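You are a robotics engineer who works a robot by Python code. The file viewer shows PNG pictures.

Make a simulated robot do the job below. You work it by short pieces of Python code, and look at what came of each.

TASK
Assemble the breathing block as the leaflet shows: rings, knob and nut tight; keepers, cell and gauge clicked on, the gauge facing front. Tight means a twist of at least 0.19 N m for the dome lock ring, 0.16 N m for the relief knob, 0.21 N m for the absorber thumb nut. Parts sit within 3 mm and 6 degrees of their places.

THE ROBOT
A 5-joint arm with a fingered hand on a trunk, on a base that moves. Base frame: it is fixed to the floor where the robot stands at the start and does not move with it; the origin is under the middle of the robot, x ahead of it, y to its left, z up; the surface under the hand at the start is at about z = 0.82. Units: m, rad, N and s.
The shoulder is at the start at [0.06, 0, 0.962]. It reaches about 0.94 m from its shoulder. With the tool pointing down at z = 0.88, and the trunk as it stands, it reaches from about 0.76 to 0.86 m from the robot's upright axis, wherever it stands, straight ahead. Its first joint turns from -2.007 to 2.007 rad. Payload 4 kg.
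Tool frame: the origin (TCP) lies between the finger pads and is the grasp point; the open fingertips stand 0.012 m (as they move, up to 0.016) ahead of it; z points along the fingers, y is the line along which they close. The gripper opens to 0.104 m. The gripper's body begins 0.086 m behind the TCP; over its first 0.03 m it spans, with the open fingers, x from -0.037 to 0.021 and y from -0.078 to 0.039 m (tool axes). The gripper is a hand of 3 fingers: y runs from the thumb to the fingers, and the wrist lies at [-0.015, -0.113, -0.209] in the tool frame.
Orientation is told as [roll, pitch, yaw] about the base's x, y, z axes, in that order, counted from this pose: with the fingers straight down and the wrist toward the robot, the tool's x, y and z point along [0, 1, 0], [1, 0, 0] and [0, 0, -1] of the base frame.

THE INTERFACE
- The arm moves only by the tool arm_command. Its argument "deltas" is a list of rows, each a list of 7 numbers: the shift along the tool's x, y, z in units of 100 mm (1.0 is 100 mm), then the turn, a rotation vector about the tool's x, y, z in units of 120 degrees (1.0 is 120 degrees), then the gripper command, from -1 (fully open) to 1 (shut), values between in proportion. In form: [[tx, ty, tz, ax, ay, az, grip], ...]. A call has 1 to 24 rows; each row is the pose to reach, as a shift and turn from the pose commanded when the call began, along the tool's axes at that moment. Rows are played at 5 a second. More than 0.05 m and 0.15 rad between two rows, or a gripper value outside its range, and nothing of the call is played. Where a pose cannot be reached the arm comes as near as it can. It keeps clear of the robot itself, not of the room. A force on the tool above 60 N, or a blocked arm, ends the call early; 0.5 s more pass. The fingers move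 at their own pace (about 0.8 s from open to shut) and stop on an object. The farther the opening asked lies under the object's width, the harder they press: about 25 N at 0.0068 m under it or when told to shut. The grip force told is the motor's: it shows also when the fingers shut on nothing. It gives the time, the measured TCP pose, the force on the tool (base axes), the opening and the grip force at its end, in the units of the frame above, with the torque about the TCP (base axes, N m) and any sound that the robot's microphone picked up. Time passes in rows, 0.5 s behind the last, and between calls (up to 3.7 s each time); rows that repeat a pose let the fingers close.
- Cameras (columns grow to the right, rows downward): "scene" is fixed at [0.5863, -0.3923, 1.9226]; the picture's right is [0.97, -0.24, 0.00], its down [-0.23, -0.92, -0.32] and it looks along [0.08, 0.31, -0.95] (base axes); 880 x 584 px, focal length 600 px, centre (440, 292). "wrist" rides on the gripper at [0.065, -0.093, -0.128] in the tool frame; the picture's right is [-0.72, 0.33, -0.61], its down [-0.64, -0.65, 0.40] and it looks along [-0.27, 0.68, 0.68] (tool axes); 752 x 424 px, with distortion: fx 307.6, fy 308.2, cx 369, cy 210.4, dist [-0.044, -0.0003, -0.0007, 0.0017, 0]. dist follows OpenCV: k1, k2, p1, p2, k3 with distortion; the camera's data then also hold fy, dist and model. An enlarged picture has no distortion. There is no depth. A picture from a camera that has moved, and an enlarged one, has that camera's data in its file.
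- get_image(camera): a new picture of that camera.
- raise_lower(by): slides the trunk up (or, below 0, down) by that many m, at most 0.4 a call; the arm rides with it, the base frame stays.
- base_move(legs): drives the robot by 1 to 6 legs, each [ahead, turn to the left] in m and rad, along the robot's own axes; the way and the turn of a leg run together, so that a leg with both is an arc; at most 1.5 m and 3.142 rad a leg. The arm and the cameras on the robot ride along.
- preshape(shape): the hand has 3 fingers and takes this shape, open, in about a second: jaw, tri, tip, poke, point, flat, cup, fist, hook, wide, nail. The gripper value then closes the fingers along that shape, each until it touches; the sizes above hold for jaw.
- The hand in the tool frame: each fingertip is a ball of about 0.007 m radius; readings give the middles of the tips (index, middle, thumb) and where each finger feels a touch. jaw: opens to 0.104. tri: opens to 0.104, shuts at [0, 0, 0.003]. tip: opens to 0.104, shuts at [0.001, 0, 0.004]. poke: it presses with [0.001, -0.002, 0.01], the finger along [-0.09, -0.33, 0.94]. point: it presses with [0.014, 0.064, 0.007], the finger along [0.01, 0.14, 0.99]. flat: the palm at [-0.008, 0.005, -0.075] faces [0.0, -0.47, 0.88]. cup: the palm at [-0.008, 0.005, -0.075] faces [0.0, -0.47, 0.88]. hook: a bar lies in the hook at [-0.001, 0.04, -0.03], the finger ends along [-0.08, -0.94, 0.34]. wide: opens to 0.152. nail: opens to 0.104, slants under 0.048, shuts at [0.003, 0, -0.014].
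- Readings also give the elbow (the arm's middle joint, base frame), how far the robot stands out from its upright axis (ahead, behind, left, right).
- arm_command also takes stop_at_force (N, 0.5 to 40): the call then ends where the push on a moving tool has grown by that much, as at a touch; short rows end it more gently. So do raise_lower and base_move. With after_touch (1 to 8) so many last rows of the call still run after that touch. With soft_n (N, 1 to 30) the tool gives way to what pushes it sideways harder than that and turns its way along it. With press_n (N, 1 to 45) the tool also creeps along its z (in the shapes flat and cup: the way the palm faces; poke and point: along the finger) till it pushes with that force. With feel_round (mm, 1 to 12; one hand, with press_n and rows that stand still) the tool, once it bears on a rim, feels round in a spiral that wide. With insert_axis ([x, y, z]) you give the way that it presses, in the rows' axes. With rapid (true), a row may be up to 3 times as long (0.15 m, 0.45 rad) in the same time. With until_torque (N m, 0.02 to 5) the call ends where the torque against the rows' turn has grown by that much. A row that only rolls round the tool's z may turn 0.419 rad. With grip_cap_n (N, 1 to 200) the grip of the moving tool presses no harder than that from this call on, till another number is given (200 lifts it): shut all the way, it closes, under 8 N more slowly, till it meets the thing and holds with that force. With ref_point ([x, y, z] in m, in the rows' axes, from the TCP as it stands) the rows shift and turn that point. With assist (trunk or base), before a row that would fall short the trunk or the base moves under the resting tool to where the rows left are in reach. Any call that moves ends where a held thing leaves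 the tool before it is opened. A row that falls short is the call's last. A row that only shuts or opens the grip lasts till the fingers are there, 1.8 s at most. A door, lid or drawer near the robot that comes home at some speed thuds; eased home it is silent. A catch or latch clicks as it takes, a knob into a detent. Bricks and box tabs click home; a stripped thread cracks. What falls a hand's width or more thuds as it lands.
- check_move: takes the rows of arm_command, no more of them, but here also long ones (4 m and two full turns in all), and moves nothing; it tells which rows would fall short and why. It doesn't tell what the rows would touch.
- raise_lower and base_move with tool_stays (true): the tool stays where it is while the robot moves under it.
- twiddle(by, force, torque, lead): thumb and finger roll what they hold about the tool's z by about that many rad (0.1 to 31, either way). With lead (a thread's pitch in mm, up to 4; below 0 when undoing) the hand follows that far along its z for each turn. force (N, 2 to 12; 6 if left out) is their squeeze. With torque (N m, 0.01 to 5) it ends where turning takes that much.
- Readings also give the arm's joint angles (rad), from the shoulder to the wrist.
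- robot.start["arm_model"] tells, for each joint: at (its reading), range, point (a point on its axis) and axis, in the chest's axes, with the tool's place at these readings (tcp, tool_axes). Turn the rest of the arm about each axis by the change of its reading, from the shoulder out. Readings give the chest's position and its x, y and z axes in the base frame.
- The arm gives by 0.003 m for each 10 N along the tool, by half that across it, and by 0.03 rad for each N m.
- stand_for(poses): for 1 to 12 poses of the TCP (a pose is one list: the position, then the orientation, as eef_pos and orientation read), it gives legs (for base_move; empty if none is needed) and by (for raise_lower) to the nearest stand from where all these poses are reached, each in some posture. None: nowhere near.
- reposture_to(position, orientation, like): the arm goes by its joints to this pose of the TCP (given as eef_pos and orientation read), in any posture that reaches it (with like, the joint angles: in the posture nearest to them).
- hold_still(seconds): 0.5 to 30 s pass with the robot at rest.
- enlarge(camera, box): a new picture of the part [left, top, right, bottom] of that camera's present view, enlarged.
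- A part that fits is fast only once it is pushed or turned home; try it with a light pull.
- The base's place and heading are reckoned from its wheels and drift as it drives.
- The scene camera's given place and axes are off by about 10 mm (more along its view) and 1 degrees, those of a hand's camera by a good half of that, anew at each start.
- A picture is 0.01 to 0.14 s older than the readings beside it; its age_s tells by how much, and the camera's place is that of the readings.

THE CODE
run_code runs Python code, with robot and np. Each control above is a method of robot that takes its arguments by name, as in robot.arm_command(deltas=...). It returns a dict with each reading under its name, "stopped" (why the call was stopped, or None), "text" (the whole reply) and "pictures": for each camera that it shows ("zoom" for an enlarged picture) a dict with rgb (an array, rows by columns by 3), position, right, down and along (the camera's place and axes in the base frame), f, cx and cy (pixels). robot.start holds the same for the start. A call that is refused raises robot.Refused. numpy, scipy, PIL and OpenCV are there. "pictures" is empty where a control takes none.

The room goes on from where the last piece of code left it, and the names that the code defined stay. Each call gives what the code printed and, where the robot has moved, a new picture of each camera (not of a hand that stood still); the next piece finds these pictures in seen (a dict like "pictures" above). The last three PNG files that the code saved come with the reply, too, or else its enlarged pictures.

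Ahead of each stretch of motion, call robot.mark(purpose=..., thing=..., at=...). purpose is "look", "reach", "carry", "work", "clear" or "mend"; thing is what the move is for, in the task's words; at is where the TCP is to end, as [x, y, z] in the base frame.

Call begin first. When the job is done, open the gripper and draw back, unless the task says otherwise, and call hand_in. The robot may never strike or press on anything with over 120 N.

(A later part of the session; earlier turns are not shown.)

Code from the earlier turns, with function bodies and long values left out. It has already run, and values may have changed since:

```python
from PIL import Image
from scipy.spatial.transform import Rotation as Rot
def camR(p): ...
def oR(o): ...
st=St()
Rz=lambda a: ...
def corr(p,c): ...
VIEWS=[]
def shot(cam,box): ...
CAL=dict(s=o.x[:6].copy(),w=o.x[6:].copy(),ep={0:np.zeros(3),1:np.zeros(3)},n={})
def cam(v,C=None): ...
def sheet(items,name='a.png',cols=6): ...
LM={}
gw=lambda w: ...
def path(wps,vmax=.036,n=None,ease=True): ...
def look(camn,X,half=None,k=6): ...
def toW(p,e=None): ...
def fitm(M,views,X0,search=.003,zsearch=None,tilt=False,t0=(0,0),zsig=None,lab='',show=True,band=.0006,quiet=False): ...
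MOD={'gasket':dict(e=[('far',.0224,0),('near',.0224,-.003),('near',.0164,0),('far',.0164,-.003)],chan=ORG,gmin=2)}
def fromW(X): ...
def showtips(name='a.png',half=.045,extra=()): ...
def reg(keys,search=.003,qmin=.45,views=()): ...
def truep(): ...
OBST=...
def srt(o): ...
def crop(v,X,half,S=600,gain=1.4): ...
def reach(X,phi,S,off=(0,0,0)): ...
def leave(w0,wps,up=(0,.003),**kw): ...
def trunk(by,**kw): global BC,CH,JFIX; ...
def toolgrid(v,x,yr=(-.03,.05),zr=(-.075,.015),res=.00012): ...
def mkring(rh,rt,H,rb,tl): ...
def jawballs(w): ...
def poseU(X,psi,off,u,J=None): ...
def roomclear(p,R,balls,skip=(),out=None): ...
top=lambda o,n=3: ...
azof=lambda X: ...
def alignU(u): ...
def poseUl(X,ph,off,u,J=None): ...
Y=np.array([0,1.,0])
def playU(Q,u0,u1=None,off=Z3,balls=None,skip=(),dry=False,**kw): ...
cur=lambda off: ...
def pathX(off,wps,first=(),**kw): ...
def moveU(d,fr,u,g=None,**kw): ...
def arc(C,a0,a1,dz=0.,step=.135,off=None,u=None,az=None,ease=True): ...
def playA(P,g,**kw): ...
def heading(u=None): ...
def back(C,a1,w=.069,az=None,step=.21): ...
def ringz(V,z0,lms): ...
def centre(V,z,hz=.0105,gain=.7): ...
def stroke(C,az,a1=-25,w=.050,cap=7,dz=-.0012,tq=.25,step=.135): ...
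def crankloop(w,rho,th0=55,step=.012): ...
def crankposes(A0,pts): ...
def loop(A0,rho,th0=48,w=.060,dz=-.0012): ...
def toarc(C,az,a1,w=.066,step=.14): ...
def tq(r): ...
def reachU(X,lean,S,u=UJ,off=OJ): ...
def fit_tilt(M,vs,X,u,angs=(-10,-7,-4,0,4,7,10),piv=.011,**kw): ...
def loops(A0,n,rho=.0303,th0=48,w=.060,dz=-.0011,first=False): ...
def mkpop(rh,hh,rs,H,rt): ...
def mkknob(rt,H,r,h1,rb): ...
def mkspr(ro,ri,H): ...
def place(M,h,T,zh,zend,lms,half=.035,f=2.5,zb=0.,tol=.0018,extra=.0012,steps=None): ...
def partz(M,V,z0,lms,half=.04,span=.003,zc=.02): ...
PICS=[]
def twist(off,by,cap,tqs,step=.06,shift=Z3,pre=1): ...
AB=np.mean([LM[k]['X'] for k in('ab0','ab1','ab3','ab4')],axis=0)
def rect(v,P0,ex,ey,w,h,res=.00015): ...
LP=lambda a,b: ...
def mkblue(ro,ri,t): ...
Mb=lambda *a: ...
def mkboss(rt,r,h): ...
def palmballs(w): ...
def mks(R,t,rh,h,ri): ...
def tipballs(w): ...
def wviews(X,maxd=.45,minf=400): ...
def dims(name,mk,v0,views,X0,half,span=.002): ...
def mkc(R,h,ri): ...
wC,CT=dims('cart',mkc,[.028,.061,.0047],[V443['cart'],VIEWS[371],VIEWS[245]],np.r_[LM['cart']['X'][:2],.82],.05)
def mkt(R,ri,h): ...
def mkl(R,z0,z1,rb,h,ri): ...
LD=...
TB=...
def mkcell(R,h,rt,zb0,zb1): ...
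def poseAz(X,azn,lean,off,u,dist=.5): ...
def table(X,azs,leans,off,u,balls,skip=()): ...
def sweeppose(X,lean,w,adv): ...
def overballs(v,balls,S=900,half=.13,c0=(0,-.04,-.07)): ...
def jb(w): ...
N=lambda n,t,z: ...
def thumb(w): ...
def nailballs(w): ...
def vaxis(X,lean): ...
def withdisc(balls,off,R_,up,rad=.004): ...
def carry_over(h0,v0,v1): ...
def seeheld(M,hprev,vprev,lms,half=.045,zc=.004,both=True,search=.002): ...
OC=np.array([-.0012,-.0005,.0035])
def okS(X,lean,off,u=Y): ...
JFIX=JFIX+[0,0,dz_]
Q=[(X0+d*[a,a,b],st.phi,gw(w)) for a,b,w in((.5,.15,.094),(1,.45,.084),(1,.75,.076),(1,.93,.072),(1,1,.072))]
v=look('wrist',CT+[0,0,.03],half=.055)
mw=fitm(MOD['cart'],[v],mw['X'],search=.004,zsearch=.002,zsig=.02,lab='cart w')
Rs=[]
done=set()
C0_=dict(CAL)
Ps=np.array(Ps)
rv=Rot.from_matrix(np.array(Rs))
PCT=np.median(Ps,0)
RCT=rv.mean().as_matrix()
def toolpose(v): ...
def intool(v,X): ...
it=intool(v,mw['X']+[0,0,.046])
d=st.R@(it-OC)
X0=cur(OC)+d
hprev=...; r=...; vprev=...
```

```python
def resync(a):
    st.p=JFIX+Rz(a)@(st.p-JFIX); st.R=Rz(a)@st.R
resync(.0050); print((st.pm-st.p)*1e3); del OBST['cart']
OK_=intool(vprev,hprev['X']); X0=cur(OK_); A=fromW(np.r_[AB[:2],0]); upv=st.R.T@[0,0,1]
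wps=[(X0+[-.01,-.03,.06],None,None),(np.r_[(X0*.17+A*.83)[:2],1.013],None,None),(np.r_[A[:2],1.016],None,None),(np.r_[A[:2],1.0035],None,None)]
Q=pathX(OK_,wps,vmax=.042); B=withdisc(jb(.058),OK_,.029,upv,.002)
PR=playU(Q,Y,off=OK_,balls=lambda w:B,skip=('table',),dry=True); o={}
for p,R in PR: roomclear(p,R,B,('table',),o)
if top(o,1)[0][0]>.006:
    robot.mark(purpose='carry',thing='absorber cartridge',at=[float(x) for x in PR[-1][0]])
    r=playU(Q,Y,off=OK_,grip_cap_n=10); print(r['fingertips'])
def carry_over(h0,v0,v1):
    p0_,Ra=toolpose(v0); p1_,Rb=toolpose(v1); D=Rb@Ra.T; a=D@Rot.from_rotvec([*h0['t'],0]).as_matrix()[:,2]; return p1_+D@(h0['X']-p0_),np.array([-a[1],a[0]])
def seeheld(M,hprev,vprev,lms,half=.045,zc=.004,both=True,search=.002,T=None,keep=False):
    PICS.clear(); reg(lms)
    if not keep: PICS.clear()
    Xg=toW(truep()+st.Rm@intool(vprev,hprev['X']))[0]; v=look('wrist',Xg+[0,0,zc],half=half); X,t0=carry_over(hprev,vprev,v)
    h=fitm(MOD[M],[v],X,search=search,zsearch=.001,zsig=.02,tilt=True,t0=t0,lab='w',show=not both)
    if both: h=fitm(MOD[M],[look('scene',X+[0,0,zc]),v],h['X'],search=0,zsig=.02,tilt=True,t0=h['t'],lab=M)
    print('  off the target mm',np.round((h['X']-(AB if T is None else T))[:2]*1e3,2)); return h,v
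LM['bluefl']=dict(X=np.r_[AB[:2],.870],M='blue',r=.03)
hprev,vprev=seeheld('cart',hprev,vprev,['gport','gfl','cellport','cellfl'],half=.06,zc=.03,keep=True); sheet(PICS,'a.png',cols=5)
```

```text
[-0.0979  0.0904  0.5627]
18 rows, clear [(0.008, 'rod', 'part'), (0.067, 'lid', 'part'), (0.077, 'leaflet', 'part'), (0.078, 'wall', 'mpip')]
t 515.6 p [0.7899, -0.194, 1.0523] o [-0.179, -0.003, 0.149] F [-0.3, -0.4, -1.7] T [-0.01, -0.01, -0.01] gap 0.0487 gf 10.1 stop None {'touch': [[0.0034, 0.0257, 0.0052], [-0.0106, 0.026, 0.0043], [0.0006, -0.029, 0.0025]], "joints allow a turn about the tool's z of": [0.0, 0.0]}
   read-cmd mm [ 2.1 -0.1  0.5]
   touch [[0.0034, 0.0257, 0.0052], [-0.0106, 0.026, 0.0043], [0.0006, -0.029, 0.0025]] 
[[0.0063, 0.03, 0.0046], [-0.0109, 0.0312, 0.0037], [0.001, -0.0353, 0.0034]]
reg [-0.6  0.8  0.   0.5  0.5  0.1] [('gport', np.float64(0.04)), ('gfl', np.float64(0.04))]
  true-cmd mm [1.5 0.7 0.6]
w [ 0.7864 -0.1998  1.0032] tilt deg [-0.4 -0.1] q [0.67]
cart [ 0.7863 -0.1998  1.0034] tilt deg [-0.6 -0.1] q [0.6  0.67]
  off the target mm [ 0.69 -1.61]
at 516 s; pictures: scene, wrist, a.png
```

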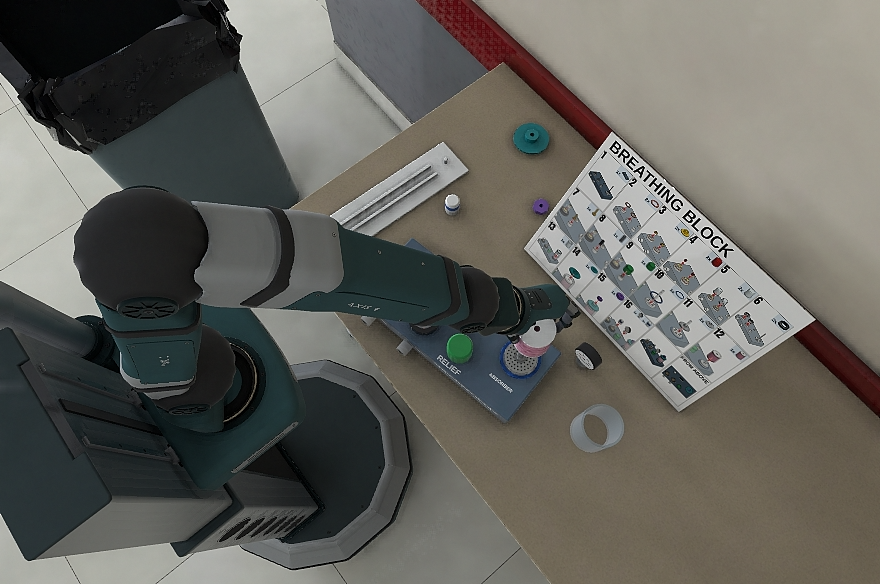

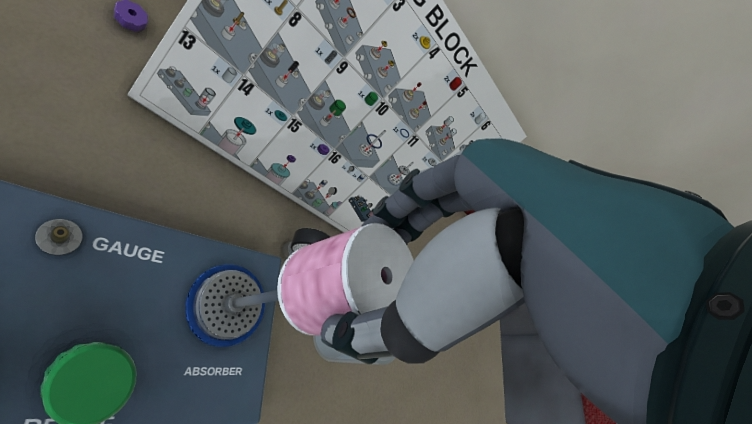

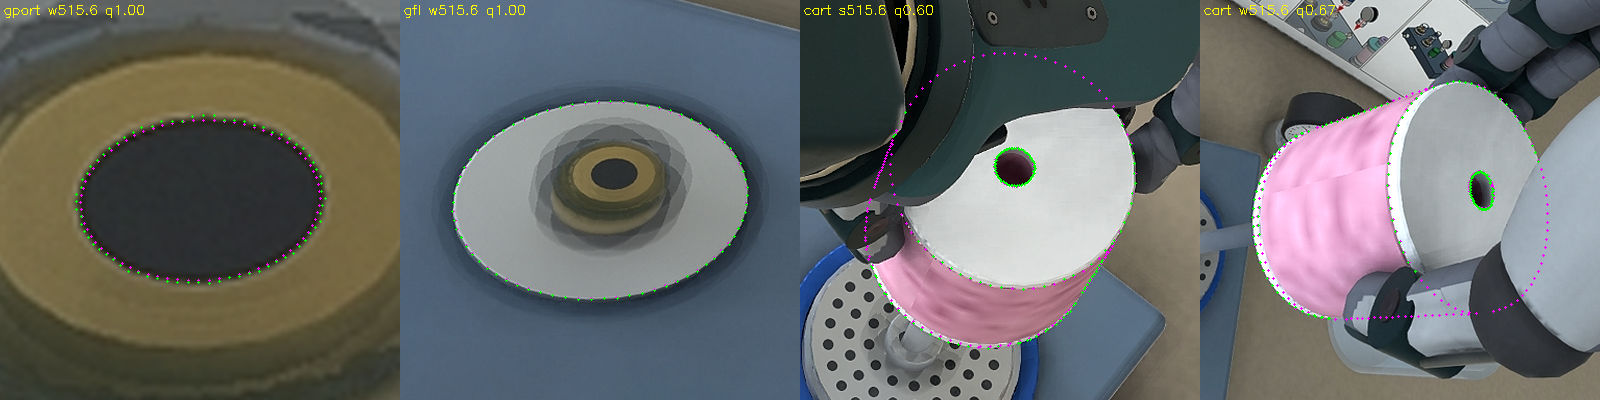

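```python
d=np.r_[(AB-hprev['X'])[:2],0]; X0=cur(OK_)
robot.mark(purpose='carry',thing='absorber cartridge',at=[float(x) for x in st.p+d-[0,0,.022]])
Q=[(X0+d*a-[0,0,z],st.phi,1.) for a,z in((.8,.002),(1,.005),(1,.0075),(1,.010),(1,.015),(1,.022))]
r=playU(Q,Y,off=OK_,grip_cap_n=10,stop_at_force=3)
hprev,vprev=seeheld('cart',hprev,vprev,['gport','gfl'],half=.06,zc=.03); sheet(PICS,'a.png',cols=5)
```

```text
t 517.3 p [0.7878, -0.1922, 1.0294] o [-0.177, -0.001, 0.151] F [0.4, 0.1, -2.0] T [-0.01, -0.01, -0.01] gap 0.0486 gf 9.9 stop None {'touch': [[0.0039, 0.0264, 0.0036], [-0.0106, 0.025, 0.0038], [-0.0004, -0.03, 0.0031]], "joints allow a turn about the tool's z of": [0.0, 0.0]}
   read-cmd mm [ 0.7  0.1 -0.4]
   touch [[0.0039, 0.0264, 0.0036], [-0.0106, 0.025, 0.0038], [-0.0004, -0.03, 0.0031]] 
reg [ 0.3  0.3  0.   0.2 -0.1 -0.2] [('gport', np.float64(0.02)), ('gfl', np.float64(0.01))]
  true-cmd mm [ 0.9  0.4 -0.3]
w [ 0.7856 -0.1985  0.9812] tilt deg [-0.6  0.3] q [0.68]
cart [ 0.7856 -0.1986  0.9813] tilt deg [-0.6  0.4] q [0.61 0.68]
  off the target mm [-0.07 -0.33]
at 517 s; pictures: scene, wrist, a.png
```

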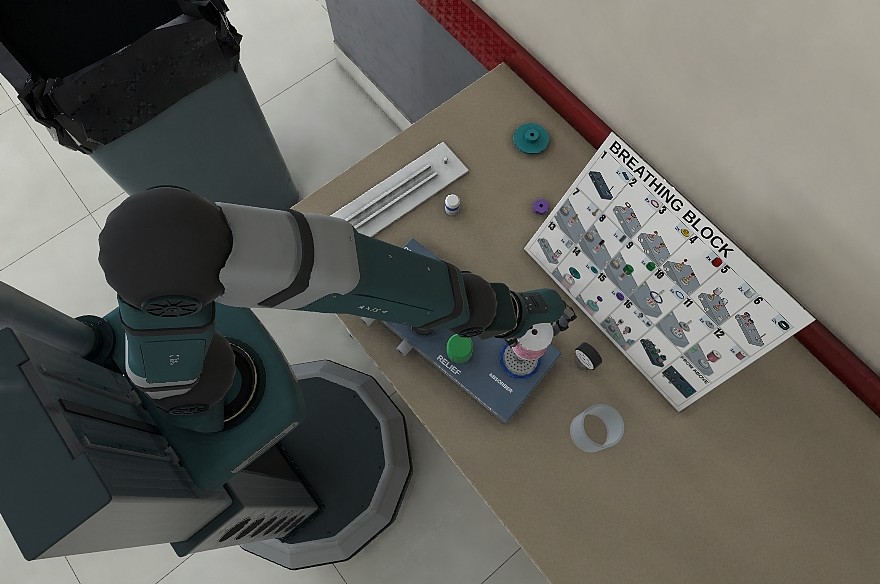

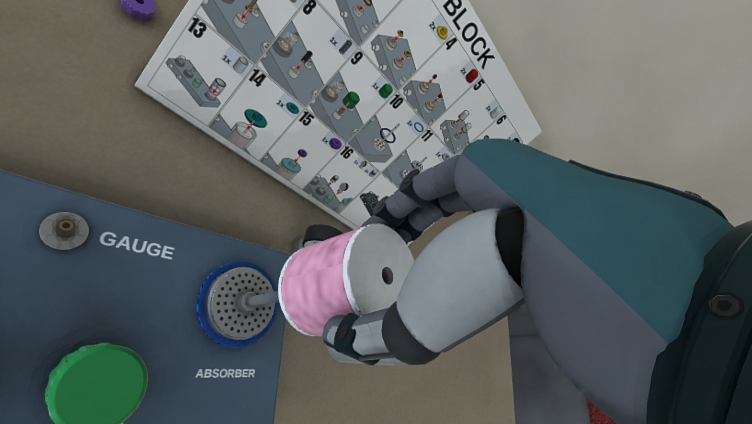

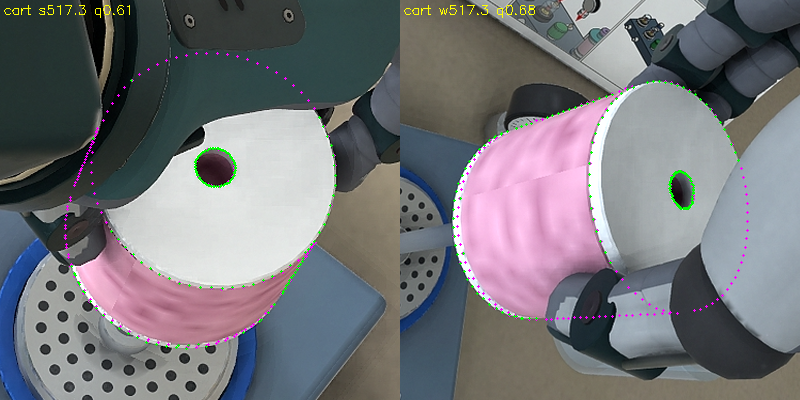

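```python
X0=cur(OK_); D=hprev['X'][2]-.8918
robot.mark(purpose='carry',thing='absorber cartridge',at=[float(x) for x in st.p-[0,0,D]])
Q=[(X0-[0,0,z],st.phi,1.) for z in list(np.arange(.008,D-.006,.0115))+[D-.003,D,D+.002]]
PR=playU(Q,Y,off=OK_,balls=lambda w:jb(.058),dry=True)
r=playU(Q,Y,off=OK_,grip_cap_n=10,stop_at_force=4); print(r['stopped'])
hprev,vprev=seeheld('cart',hprev,vprev,['gport','gfl'],half=.06,zc=.03); sheet(PICS+[('w',crop(vprev,hprev['X']+[0,0,.01],.05,S=400))],'a.png',cols=5)
```

```text
10 rows, clear [(0.016, 'rod', 'p1'), (0.036, 'sieveon', 'itip'), (0.047, 'boss', 'itip'), (0.049, 'relief', 't2')]
t 522.0 p [0.7878, -0.193, 0.9408] o [-0.177, -0.003, 0.151] F [-0.4, -0.2, 0.4] T [0.02, -0.01, 0.01] gap 0.0486 gf 10.5 stop stopped in row 10: the force on the tool changed by as much as was asked; the commanded pose now lies on the row's line, as far along as the tool got {'touch': [[0.0039, 0.026, 0.0042], [-0.0106, 0.0259, 0.0036], [0.0005, -0.0294, 0.0034]], "joints allow a turn about the tool's z of": [0.0, 0.0], 'stopped in row 10': "the force on the tool changed by as much as was asked; the commanded pose now lies on the row's line, as far along as the tool got"}
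   touch [[0.0039, 0.026, 0.0042], [-0.0106, 0.0259, 0.0036], [0.0005, -0.0294, 0.0034]] 
stopped in row 10: the force on the tool changed by as much as was asked; the commanded pose now lies on the row's line, as far along as the tool got
reg [ 0.1  0.5  0.1  0.2  0.1 -0.1] [('gport', np.float64(0.02)), ('gfl', np.float64(0.01))]
  true-cmd mm [0.1 0.5 0.1]
w [ 0.7854 -0.1986  0.8933] tilt deg [-0.5  0.3] q [0.59]
cart [ 0.7856 -0.1987  0.8931] tilt deg [-0.6  0.4] q [0.52 0.59]
  off the target mm [-0.07 -0.51]
at 522 s; pictures: scene, wrist, a.png
```

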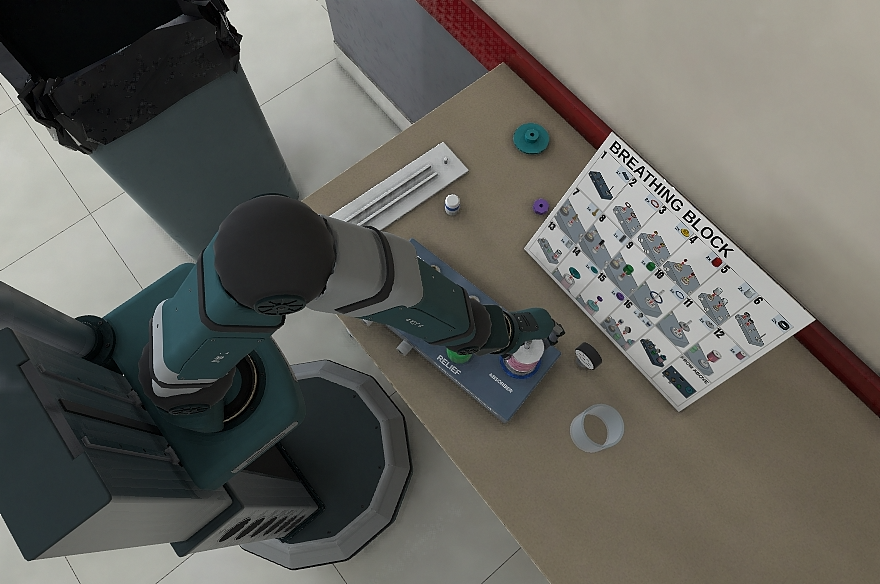

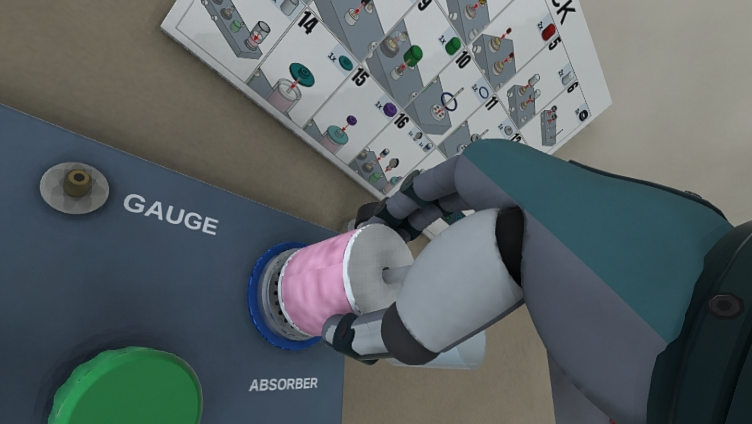

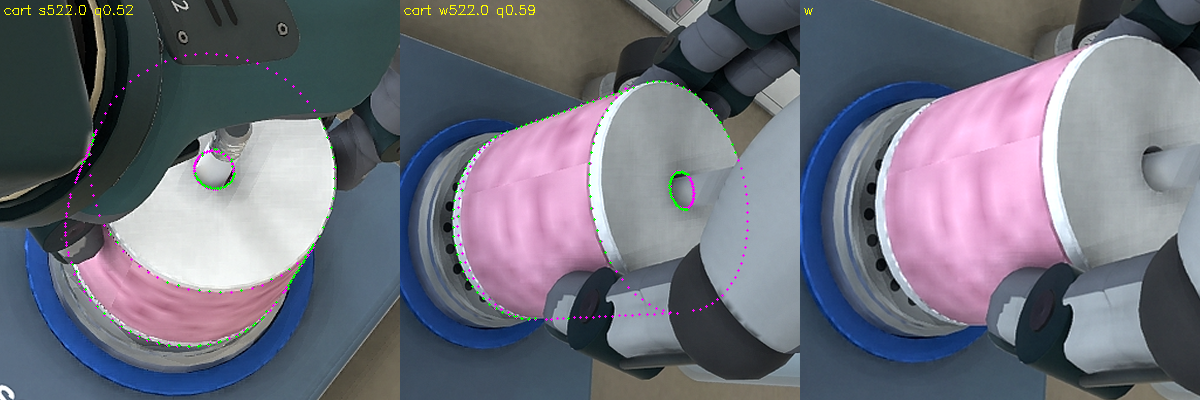

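```python
OBST['carton']=(AB.copy(),.0292,.954); X0=cur(OC); XT=fromW(TB)+[0,0,.0916+.02]
p0,g0=st.p.copy(),st.g; Q0=[(X0+[0,0,z],st.phi,gw(.078)) for z in(0,.002)]; st.p=Q0[-1][0]; st.g=gw(.078)
Q1=path([(X0+[0,0,.05],None,gw(.084)),(np.r_[(X0*.88+XT*.12)[:2],1.022],None,None),(np.r_[(X0*.3+XT*.7)[:2],1.0],None,gw(.096)),(XT+[0,0,.02],None,None),(XT,None,gw(.098))],vmax=.034); st.p,st.g=p0,g0
Q=Q0+Q1; PR=playU(Q,Y,off=OC,balls=jb,dry=True); o={}
for (p,R),q in zip(PR,Q): roomclear(p,R,jb((1-q[2])/2*.104),(),o)
if top(o,1)[0][0]>=.005:
    robot.mark(purpose='reach',thing='clear absorber tube',at=[float(x) for x in PR[-1][0]])
    r=playU(Q,Y,off=OC,grip_cap_n=10)
    PICS.clear(); mc=fitm(MOD['cart'],[look('scene',np.r_[AB[:2],.92])],np.r_[AB[:2],.892],search=.002,tilt=True,lab='cart on')
    vs=[look('scene',TB+[0,0,.045]),look('wrist',TB+[0,0,.05],half=.075)]
    mw=fitm(MOD['tube'],vs[1:],TB,search=.004,zsearch=.002,zsig=.02,lab='tube w'); it=intool(vs[1],mw['X']+[0,0,.076]); print(it); sheet(PICS,'a.png')
```

```text
13 rows, clear [(0.008, 'carton', 'ttip'), (0.019, 'rod', 'p1'), (0.021, 'tube', 'ttip'), (0.041, 'sieveon', 'ttip')]
t 525.0 p [0.877, -0.3451, 0.9341] o [-0.171, 0.006, -0.101] F [-0.7, 0.6, 0.1] T [0.0, 0.0, -0.01] gap 0.0966 gf 0.1 stop None {"joints allow a turn about the tool's z of": [0.0, 0.0]}
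   read-cmd mm [-0.3  0.8 -0.6]
   touch None 
cart on [ 0.7854 -0.1961  0.892 ] tilt deg [1.4 0.2] q [0.21]
tube w [ 0.8747 -0.3521  0.8192] tilt deg [-0. -0.] q [0.72]
[0.0032 0.0007 0.038 ]
at 525 s; pictures: scene, wrist, a.png
```

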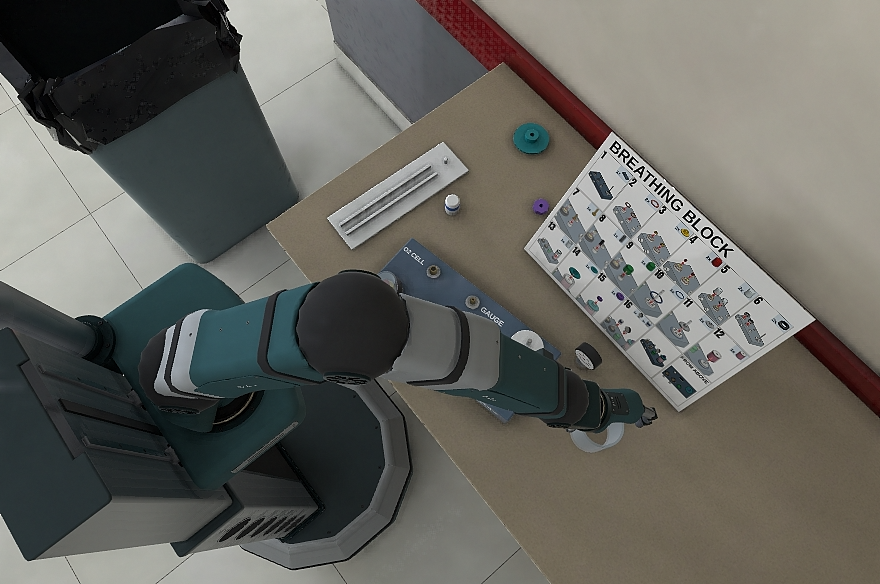

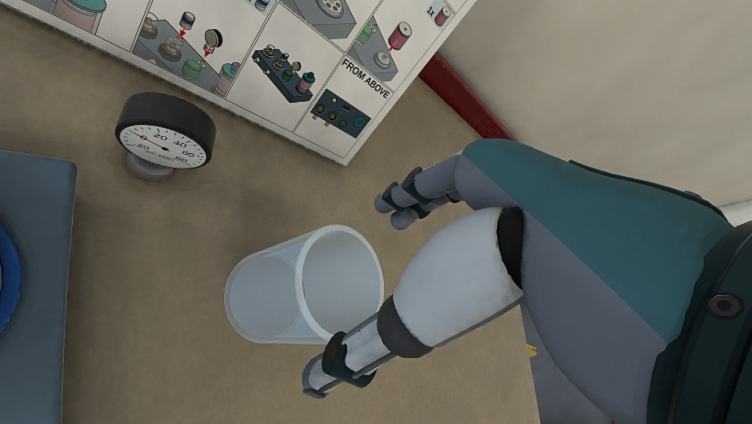

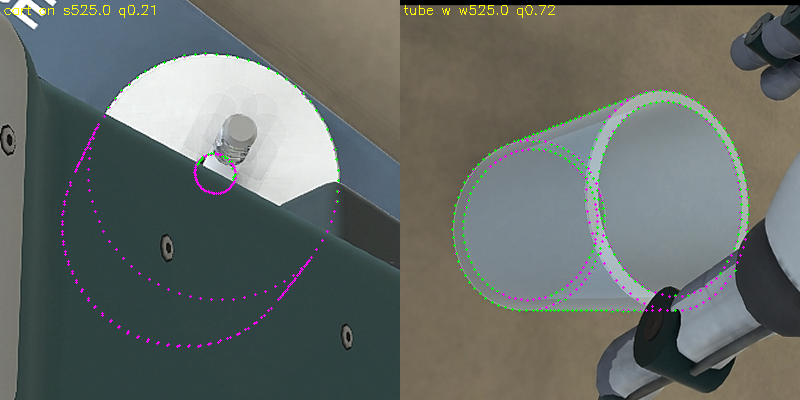

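```python
vg525=look('wrist',OBST['gauge'][0]-[0,0,.01],half=.045); vy=shot('wrist',[470,317,595,387.5]); Image.fromarray(np.hstack([vy['rgb'],vg525['rgb']])).save('b.png')
d=st.R@(it-OC); print(d*1e3); X0=cur(OC); del OBST['tube']
robot.mark(purpose='reach',thing='clear absorber tube',at=[float(x) for x in st.p+d])
Q=[(X0+d*[a,a,b],st.phi,gw(w)) for a,b,w in((.5,.15,.098),(1,.45,.094),(1,.75,.089),(1,.93,.085),(1,1,.081))]
r=playU(Q,Y,off=OC,grip_cap_n=10)
PICS.clear(); v=look('wrist',TB+[0,0,.05],half=.075); mw=fitm(MOD['tube'],[v],mw['X'],search=.004,zsearch=.002,zsig=.02,lab='tube w'); it=intool(v,mw['X']+[0,0,.076]); print(it,mw['q'])
d=st.R@(it-OC); d[2]=0; print(d*1e3)
if np.linalg.norm(d)<.005 and mw['q'][0]>.45:
    X0=cur(OC)+d; robot.mark(purpose='carry',thing='clear absorber tube',at=[float(x) for x in st.p+d+[0,0,.025]])
    r=playU([(X0,st.phi,gw(.077)),(X0,st.phi,1.),(X0,st.phi,1.)],Y,off=OC,grip_cap_n=10); print(r['fingertips'])
    if r.get('touch') and r['touch'][2]:
        r=playU([(X0+[0,0,z],st.phi,1.) for z in(.003,.012,.025)],Y,off=OC,grip_cap_n=10); print(r['fingertips'])
        X=TB+[0,0,.025]; vs=[look('scene',X+[0,0,.045]),look('wrist',X+[0,0,.05],half=.075)]
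        hw=fitm(MOD['tube'],vs[1:],X,search=.005,zsearch=.003,zsig=.02,tilt=True,lab='w'); hs=fitm(MOD['tube'],vs[:1],hw['X'],search=.003,tilt=True,lab='s')
        print('bottom in tool',intool(vs[1],hw['X'])); hprev,vprev=hw,vs[1]
sheet(PICS,'a.png')
```

```text
[  0.9813  -1.7994 -34.7072]
t 526.4 p [0.8779, -0.3478, 0.8977] o [-0.174, 0.007, -0.101] F [-1.0, -0.8, -0.5] T [0.01, 0.0, -0.01] gap 0.0835 gf 8.7 stop None {"joints allow a turn about the tool's z of": [0.0, 0.0]}
   read-cmd mm [-0.4 -0.1 -2.3]
   touch None 
tube w [ 0.8747 -0.3516  0.819 ] tilt deg [0. 0.] q [0.69]
[ 0.0001 -0.0011  0.0034] [np.float64(0.6911764705882353)]
[-0.4849  1.3117  0.    ]
t 527.7 p [0.8771, -0.3453, 0.8993] o [-0.172, 0.007, -0.101] F [0.0, -0.1, 0.2] T [0.02, -0.01, 0.0] gap 0.067 gf 10.1 stop None {'mean force': [-0.05, 0.22, -0.14], 'touch': [[0.0048, 0.0356, 0.006], [-0.0094, 0.0353, 0.0041], [-0.0006, -0.0342, 0.004]], "joints allow a turn about the tool's z of": [0.0, 0.0]}
   read-cmd mm [-0.7  1.1 -0.7]
   touch [[0.0048, 0.0356, 0.006], [-0.0094, 0.0353, 0.0041], [-0.0006, -0.0342, 0.004]] 
[[0.0062, 0.0415, 0.0036], [-0.0107, 0.04, 0.0044], [0.0004, -0.0395, 0.0029]]
t 528.7 p [0.8777, -0.3464, 0.9249] o [-0.172, 0.007, -0.101] F [0.5, 0.1, -0.9] T [0.03, -0.03, 0.01] gap 0.0648 gf 10.5 stop None {'touch': [[0.0042, 0.0362, 0.0039], [-0.0099, 0.0355, 0.0035], [-0.0011, -0.0337, 0.0024]], "joints allow a turn about the tool's z of": [0.0, 0.0]}
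   read-cmd mm [-0.1 -0.  -0.1]
   touch [[0.0042, 0.0362, 0.0039], [-0.0099, 0.0355, 0.0035], [-0.0011, -0.0337, 0.0024]] 
[[0.0062, 0.0415, 0.0036], [-0.0107, 0.04, 0.0044], [0.0004, -0.0395, 0.0029]]
w [ 0.8763 -0.3516  0.8456] tilt deg [-0.4  0. ] q [0.74]
s [ 0.8758 -0.3511  0.8456] tilt deg [-0.4  0.1] q [0.38]
bottom in tool [0.0109 0.0013 0.0783]
at 529 s; pictures: scene, wrist, b.png, a.png
```

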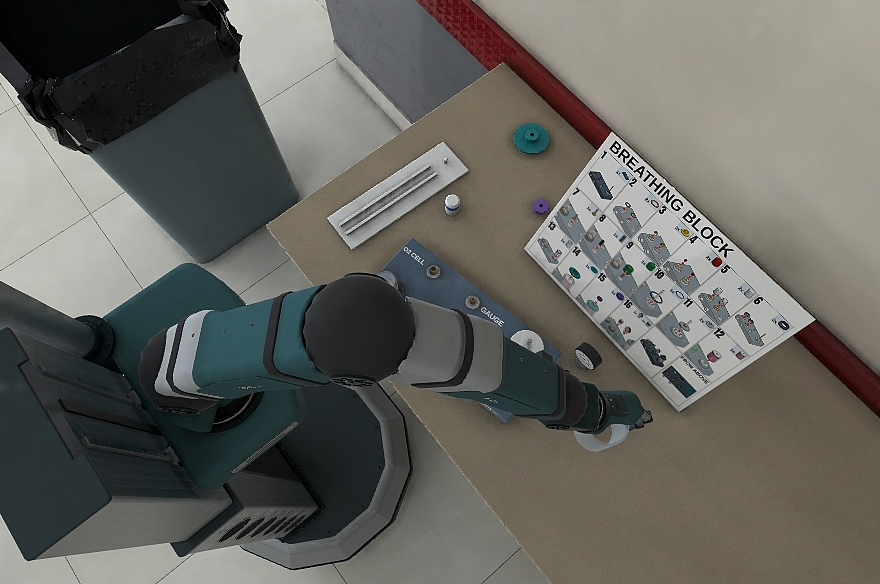

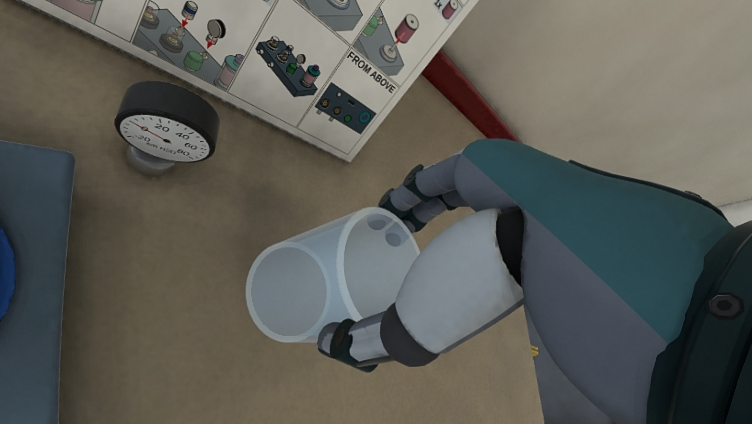

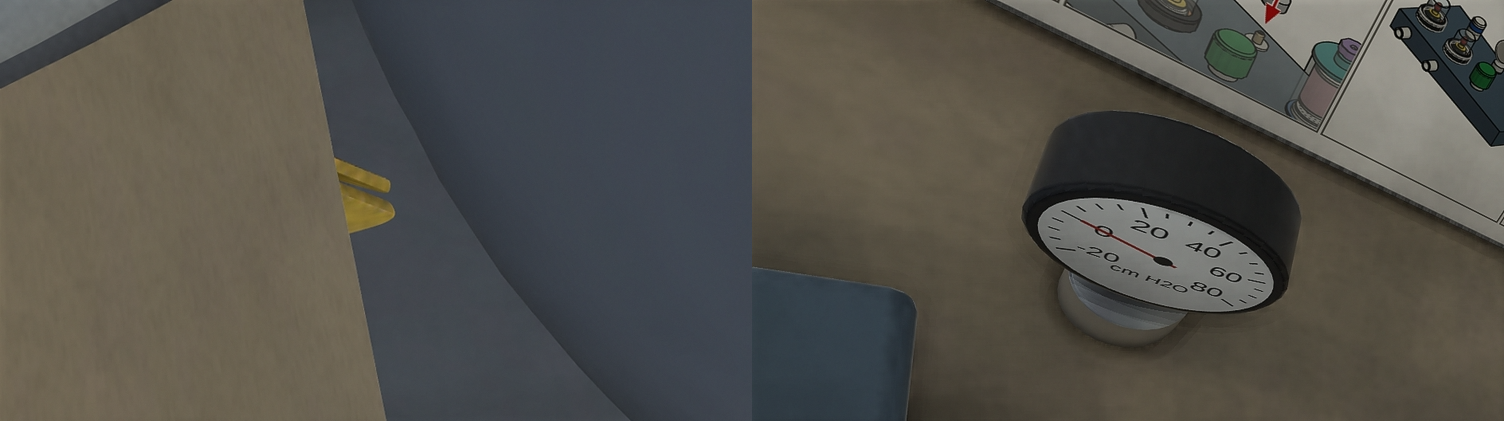

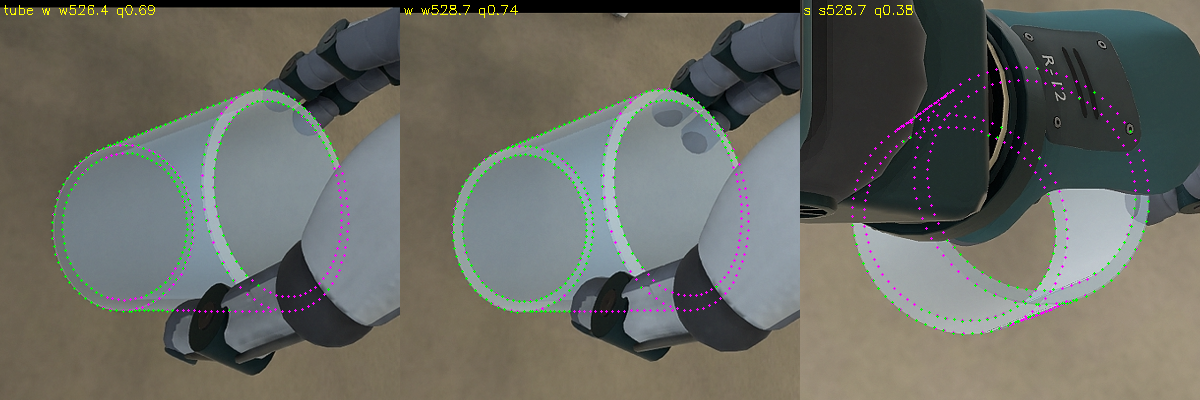

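```python
OK_=intool(vprev,hprev['X']); X0=cur(OK_); A=fromW(np.r_[AB[:2],0]); upv=st.R.T@[0,0,1]
wps=[(X0+[-.004,.006,.08],None,None),(np.r_[(X0*.55+A*.45)[:2],1.012],None,None),(np.r_[A[:2],1.016],None,None),(np.r_[A[:2],.962],None,None)]
Q=pathX(OK_,wps,vmax=.036); B=withdisc(jb(.07),OK_,.035,upv,.002)[:-1]
PR=playU(Q,Y,off=OK_,balls=lambda w:B,skip=('table',),dry=True); o={}
for p,R in PR: roomclear(p,R,B,('table',),o)
if top(o,1)[0][0]>.006:
    robot.mark(purpose='carry',thing='clear absorber tube',at=[float(x) for x in PR[-1][0]])
    r=playU(Q,Y,off=OK_,grip_cap_n=10); print(r['fingertips'])
    hprev,vprev=seeheld('tube',hprev,vprev,['gport','gfl'],half=.075,zc=.045); sheet(PICS,'a.png',cols=5)
```

```text
12 rows, clear [(0.009, 'carton', 'part'), (0.019, 'rod', 'part'), (0.067, 'gauge', 'part'), (0.067, 'relief', 'part')]
t 531.5 p [0.7838, -0.1927, 1.0403] o [-0.17, 0.007, 0.146] F [0.8, -0.4, -0.7] T [0.01, -0.01, 0.02] gap 0.0648 gf 10.1 stop None {'touch': [[0.0044, 0.0355, 0.0042], [-0.0113, 0.0343, 0.0031], [-0.0001, -0.0345, 0.0019]], "joints allow a turn about the tool's z of": [0.0, 0.0]}
   read-cmd mm [-0.8  0.9 -0.7]
   touch [[0.0044, 0.0355, 0.0042], [-0.0113, 0.0343, 0.0031], [-0.0001, -0.0345, 0.0019]] 
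[[0.0062, 0.0415, 0.0036], [-0.0107, 0.04, 0.0044], [0.0004, -0.0395, 0.0029]]
reg [-0.3 -0.4 -0.  -0.2  0.2  0.2] [('gport', np.float64(0.02)), ('gfl', np.float64(0.02))]
  true-cmd mm [-1.1  0.5 -0.7]
w [ 0.7852 -0.1978  0.9615] tilt deg [-0.6  0.2] q [0.57]
tube [ 0.785  -0.1978  0.9618] tilt deg [-0.6  0. ] q [0.45 0.54]
  off the target mm [-0.63  0.48]
at 532 s; pictures: scene, wrist, a.png
```

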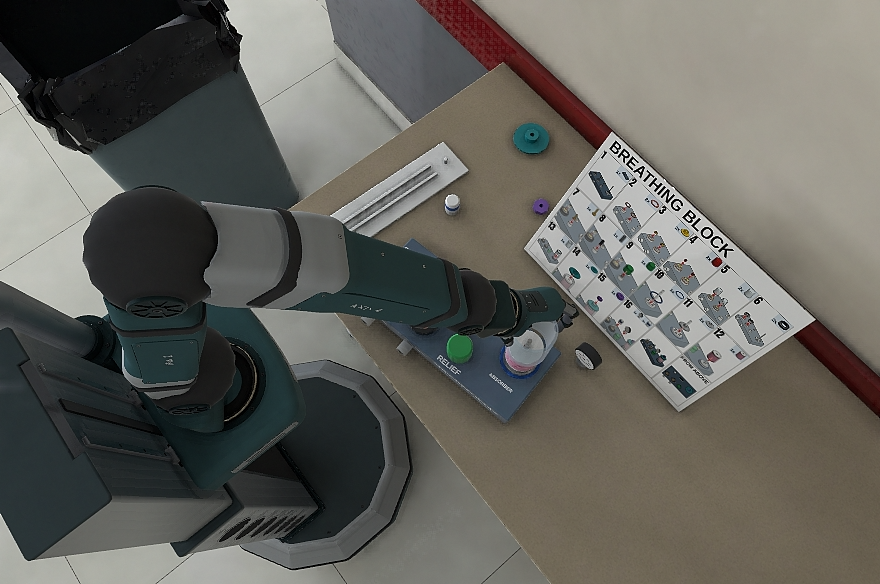

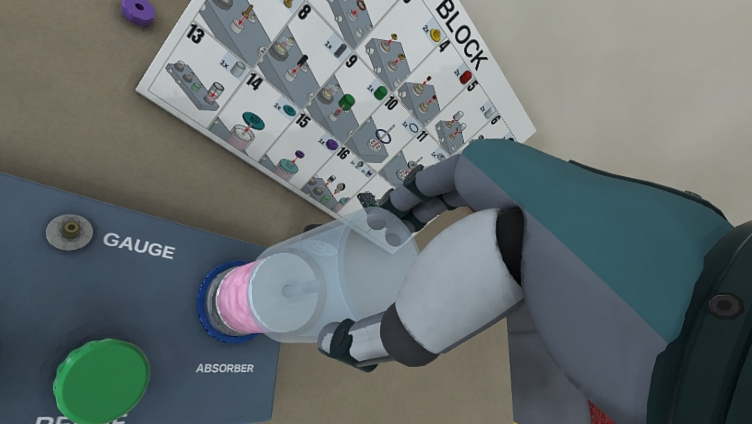

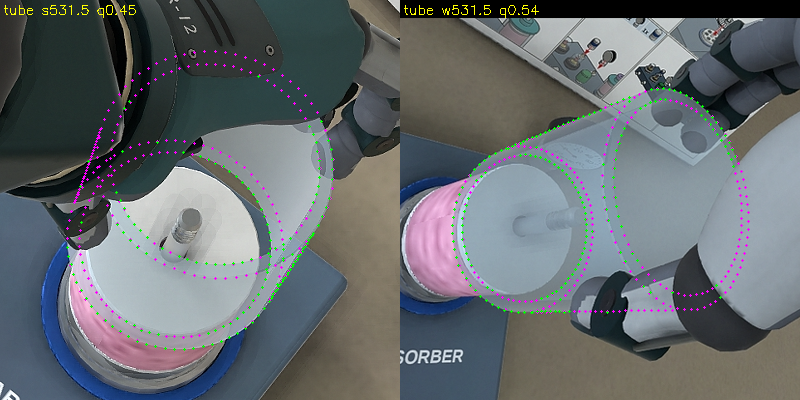

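```python
d=np.r_[(AB-hprev['X'])[:2],0]*.8; X0=cur(OK_)+d; D=hprev['X'][2]-.8728
robot.mark(purpose='carry',thing='clear absorber tube',at=[float(x) for x in st.p+d-[0,0,D]])
Q=[(X0-[0,0,z],st.phi,1.) for z in [.004]+list(np.arange(.011,D-.008,.012))+[D-.006,D-.002,D+.002]]
r=playU(Q,Y,off=OK_,grip_cap_n=10,stop_at_force=4); print(r['stopped'])
hprev,vprev=seeheld('tube',hprev,vprev,['gport','gfl'],half=.075,zc=.045); v=look('wrist',np.r_[AB[:2],.876],half=.045)
sheet(PICS,'a.png',cols=5); Image.fromarray(crop(v,np.r_[AB[:2],.876],.045,S=900)).save('b.png')
```

```text
t 536.1 p [0.7854, -0.1933, 0.9522] o [-0.174, 0.004, 0.145] F [0.1, -0.6, 0.6] T [-0.01, 0.01, -0.01] gap 0.0654 gf 9.5 stop stopped in row 10: the force on the tool changed by as much as was asked; the commanded pose now lies on the row's line, as far along as the tool got {'touch': [[0.0039, 0.0362, 0.0043], [-0.0115, 0.0347, 0.0043], [-0.0009, -0.0337, 0.0031]], "joints allow a turn about the tool's z of": [0.0, 0.0], 'stopped in row 10': "the force on the tool changed by as much as was asked; the commanded pose now lies on the row's line, as far along as the tool got"}
   touch [[0.0039, 0.0362, 0.0043], [-0.0115, 0.0347, 0.0043], [-0.0009, -0.0337, 0.0031]] 
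stopped in row 10: the force on the tool changed by as much as was asked; the commanded pose now lies on the row's line, as far along as the tool got
reg [-0.3  0.6  0.   0.2  0.3  0. ] [('gport', np.float64(0.04)), ('gfl', np.float64(0.04))]
  true-cmd mm [-0.3  0.6  0. ]
w [ 0.786  -0.1982  0.8729] tilt deg [-0.1  0.1] q [0.49]
tube [ 0.7861 -0.1982  0.8728] tilt deg [-0.1  0.1] q [0.4  0.49]
  off the target mm [0.45 0.01]
at 536 s; pictures: scene, wrist, a.png, b.png
```

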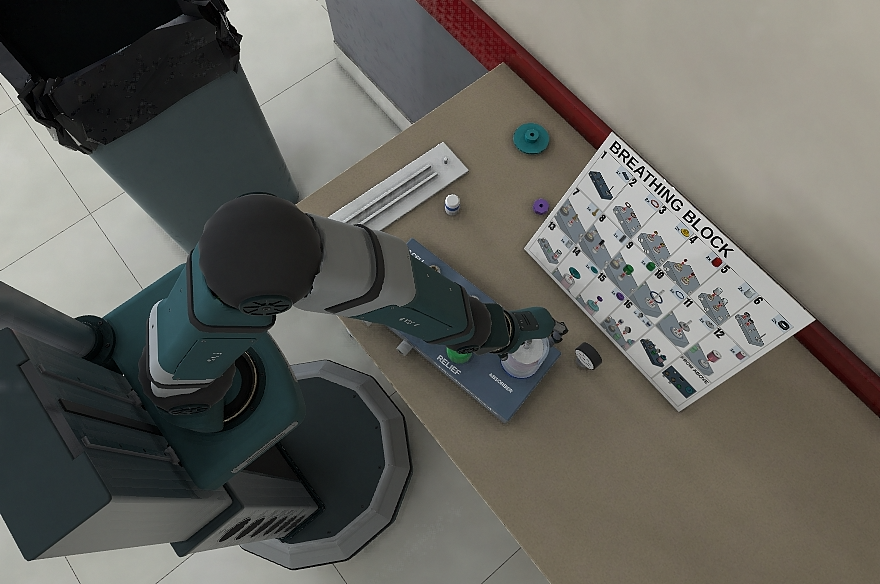

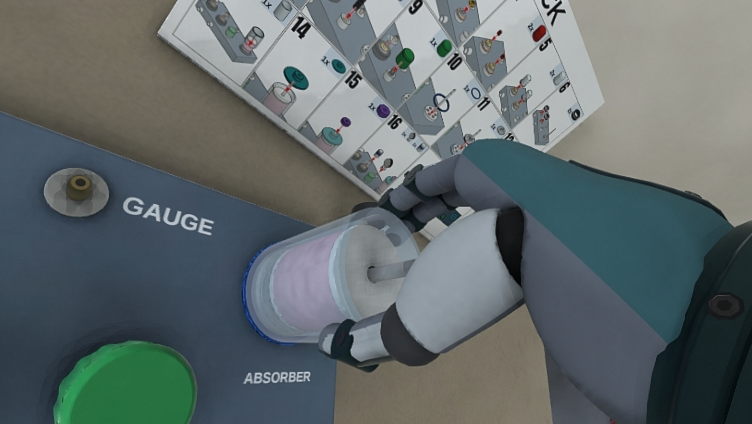

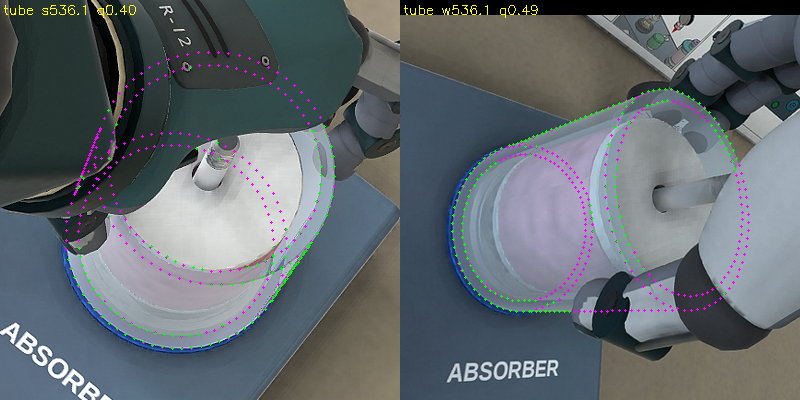

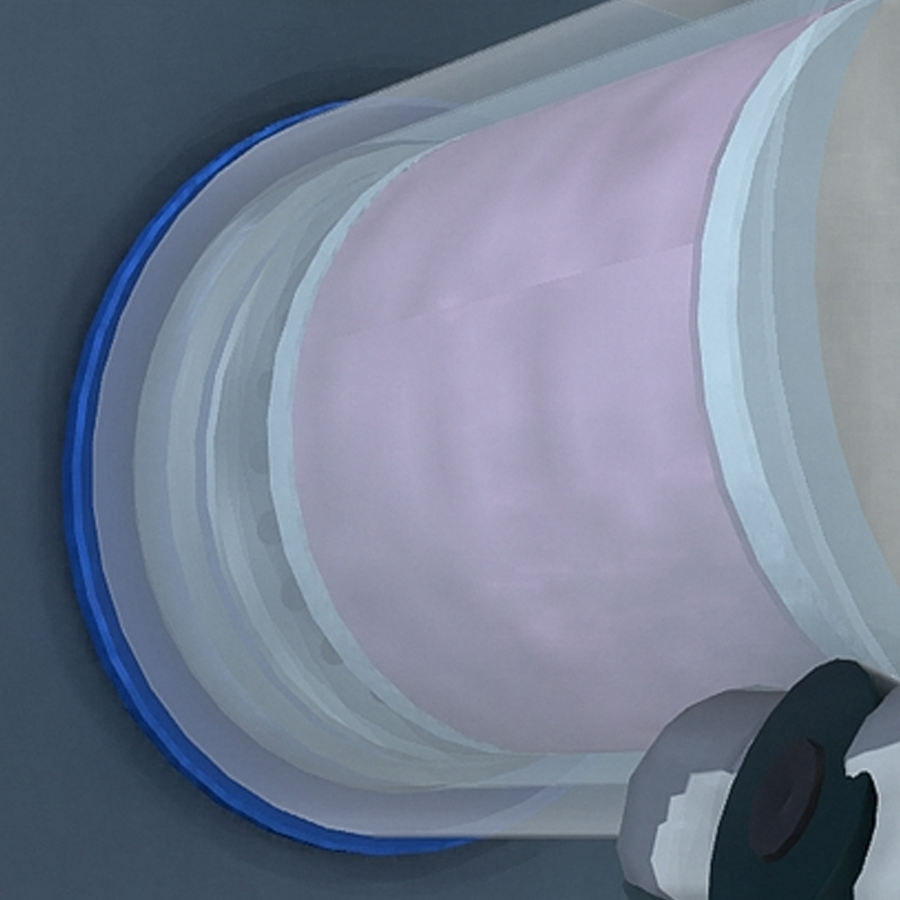

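```python
OBST['tubeon']=(AB.copy(),.036,.9645); X0=cur(OC); XL=fromW(LD)+[0,0,.023+.022]
p0,g0=st.p.copy(),st.g; Q0=[(X0+[0,0,z],st.phi,gw(.092)) for z in(0,.002)]; st.p=Q0[-1][0]; st.g=gw(.092)
Q1=path([(X0+[0,0,.04],None,None),(np.r_[(X0*.92+XL*.08)[:2],1.022],None,None),(np.r_[(X0*.55+XL*.45)[:2],.99]-[.03,-.0,0],-7,gw(.06)),(XL+[-.004,-.008,.03],-4,gw(.046)),(XL,None,None)],vmax=.042); st.p,st.g=p0,g0
Q=Q0+Q1; PR=playU(Q,Y,off=OC,balls=jb,dry=True); o={}
for (p,R),q in zip(PR,Q): roomclear(p,R,jb((1-q[2])/2*.104),(),o)
if top(o,1)[0][0]>=.005:
    robot.mark(purpose='reach',thing='absorber lid',at=[float(x) for x in PR[-1][0]])
    r=playU(Q,Y,off=OC,grip_cap_n=8)
    PICS.clear(); V540=look('scene',np.r_[AB[:2],.92]); mc=fitm(MOD['tube'],[V540],np.r_[AB[:2],.8728],search=.001,tilt=True,lab='tube on')
    vs=[look('scene',LD),look('wrist',LD+[0,0,.01],half=.05)]
    mw=fitm(MOD['lid'],vs[1:],LD,search=.004,zsearch=.002,zsig=.02,lab='lid w'); it=intool(vs[1],mw['X']+[0,0,.0205]); print(it); sheet(PICS,'a.png')
```

```text
18 rows, clear [(0.008, 'tubeon', 'm2'), (0.017, 'carton', 'itip'), (0.022, 'lid', 'itip'), (0.028, 'rod', 'm3b')]
t 540.2 p [0.9593, 0.2669, 0.867] o [-0.071, -0.005, 0.66] F [0.9, -0.2, 0.3] T [0.01, -0.03, -0.02] gap 0.0458 gf 0.1 stop None {"joints allow a turn about the tool's z of": [0.0, 0.0]}
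   read-cmd mm [-0.7 -0.  -1.4]
   touch None 
tube on [ 0.7858 -0.1982  0.8728] tilt deg [-0.1 -0.1] q [0.59]
lid w [0.9628 0.2627 0.8205] tilt deg [0. 0.] q [0.66]
[ 0.0019 -0.0002  0.0275]
at 540 s; pictures: scene, wrist, a.png
```

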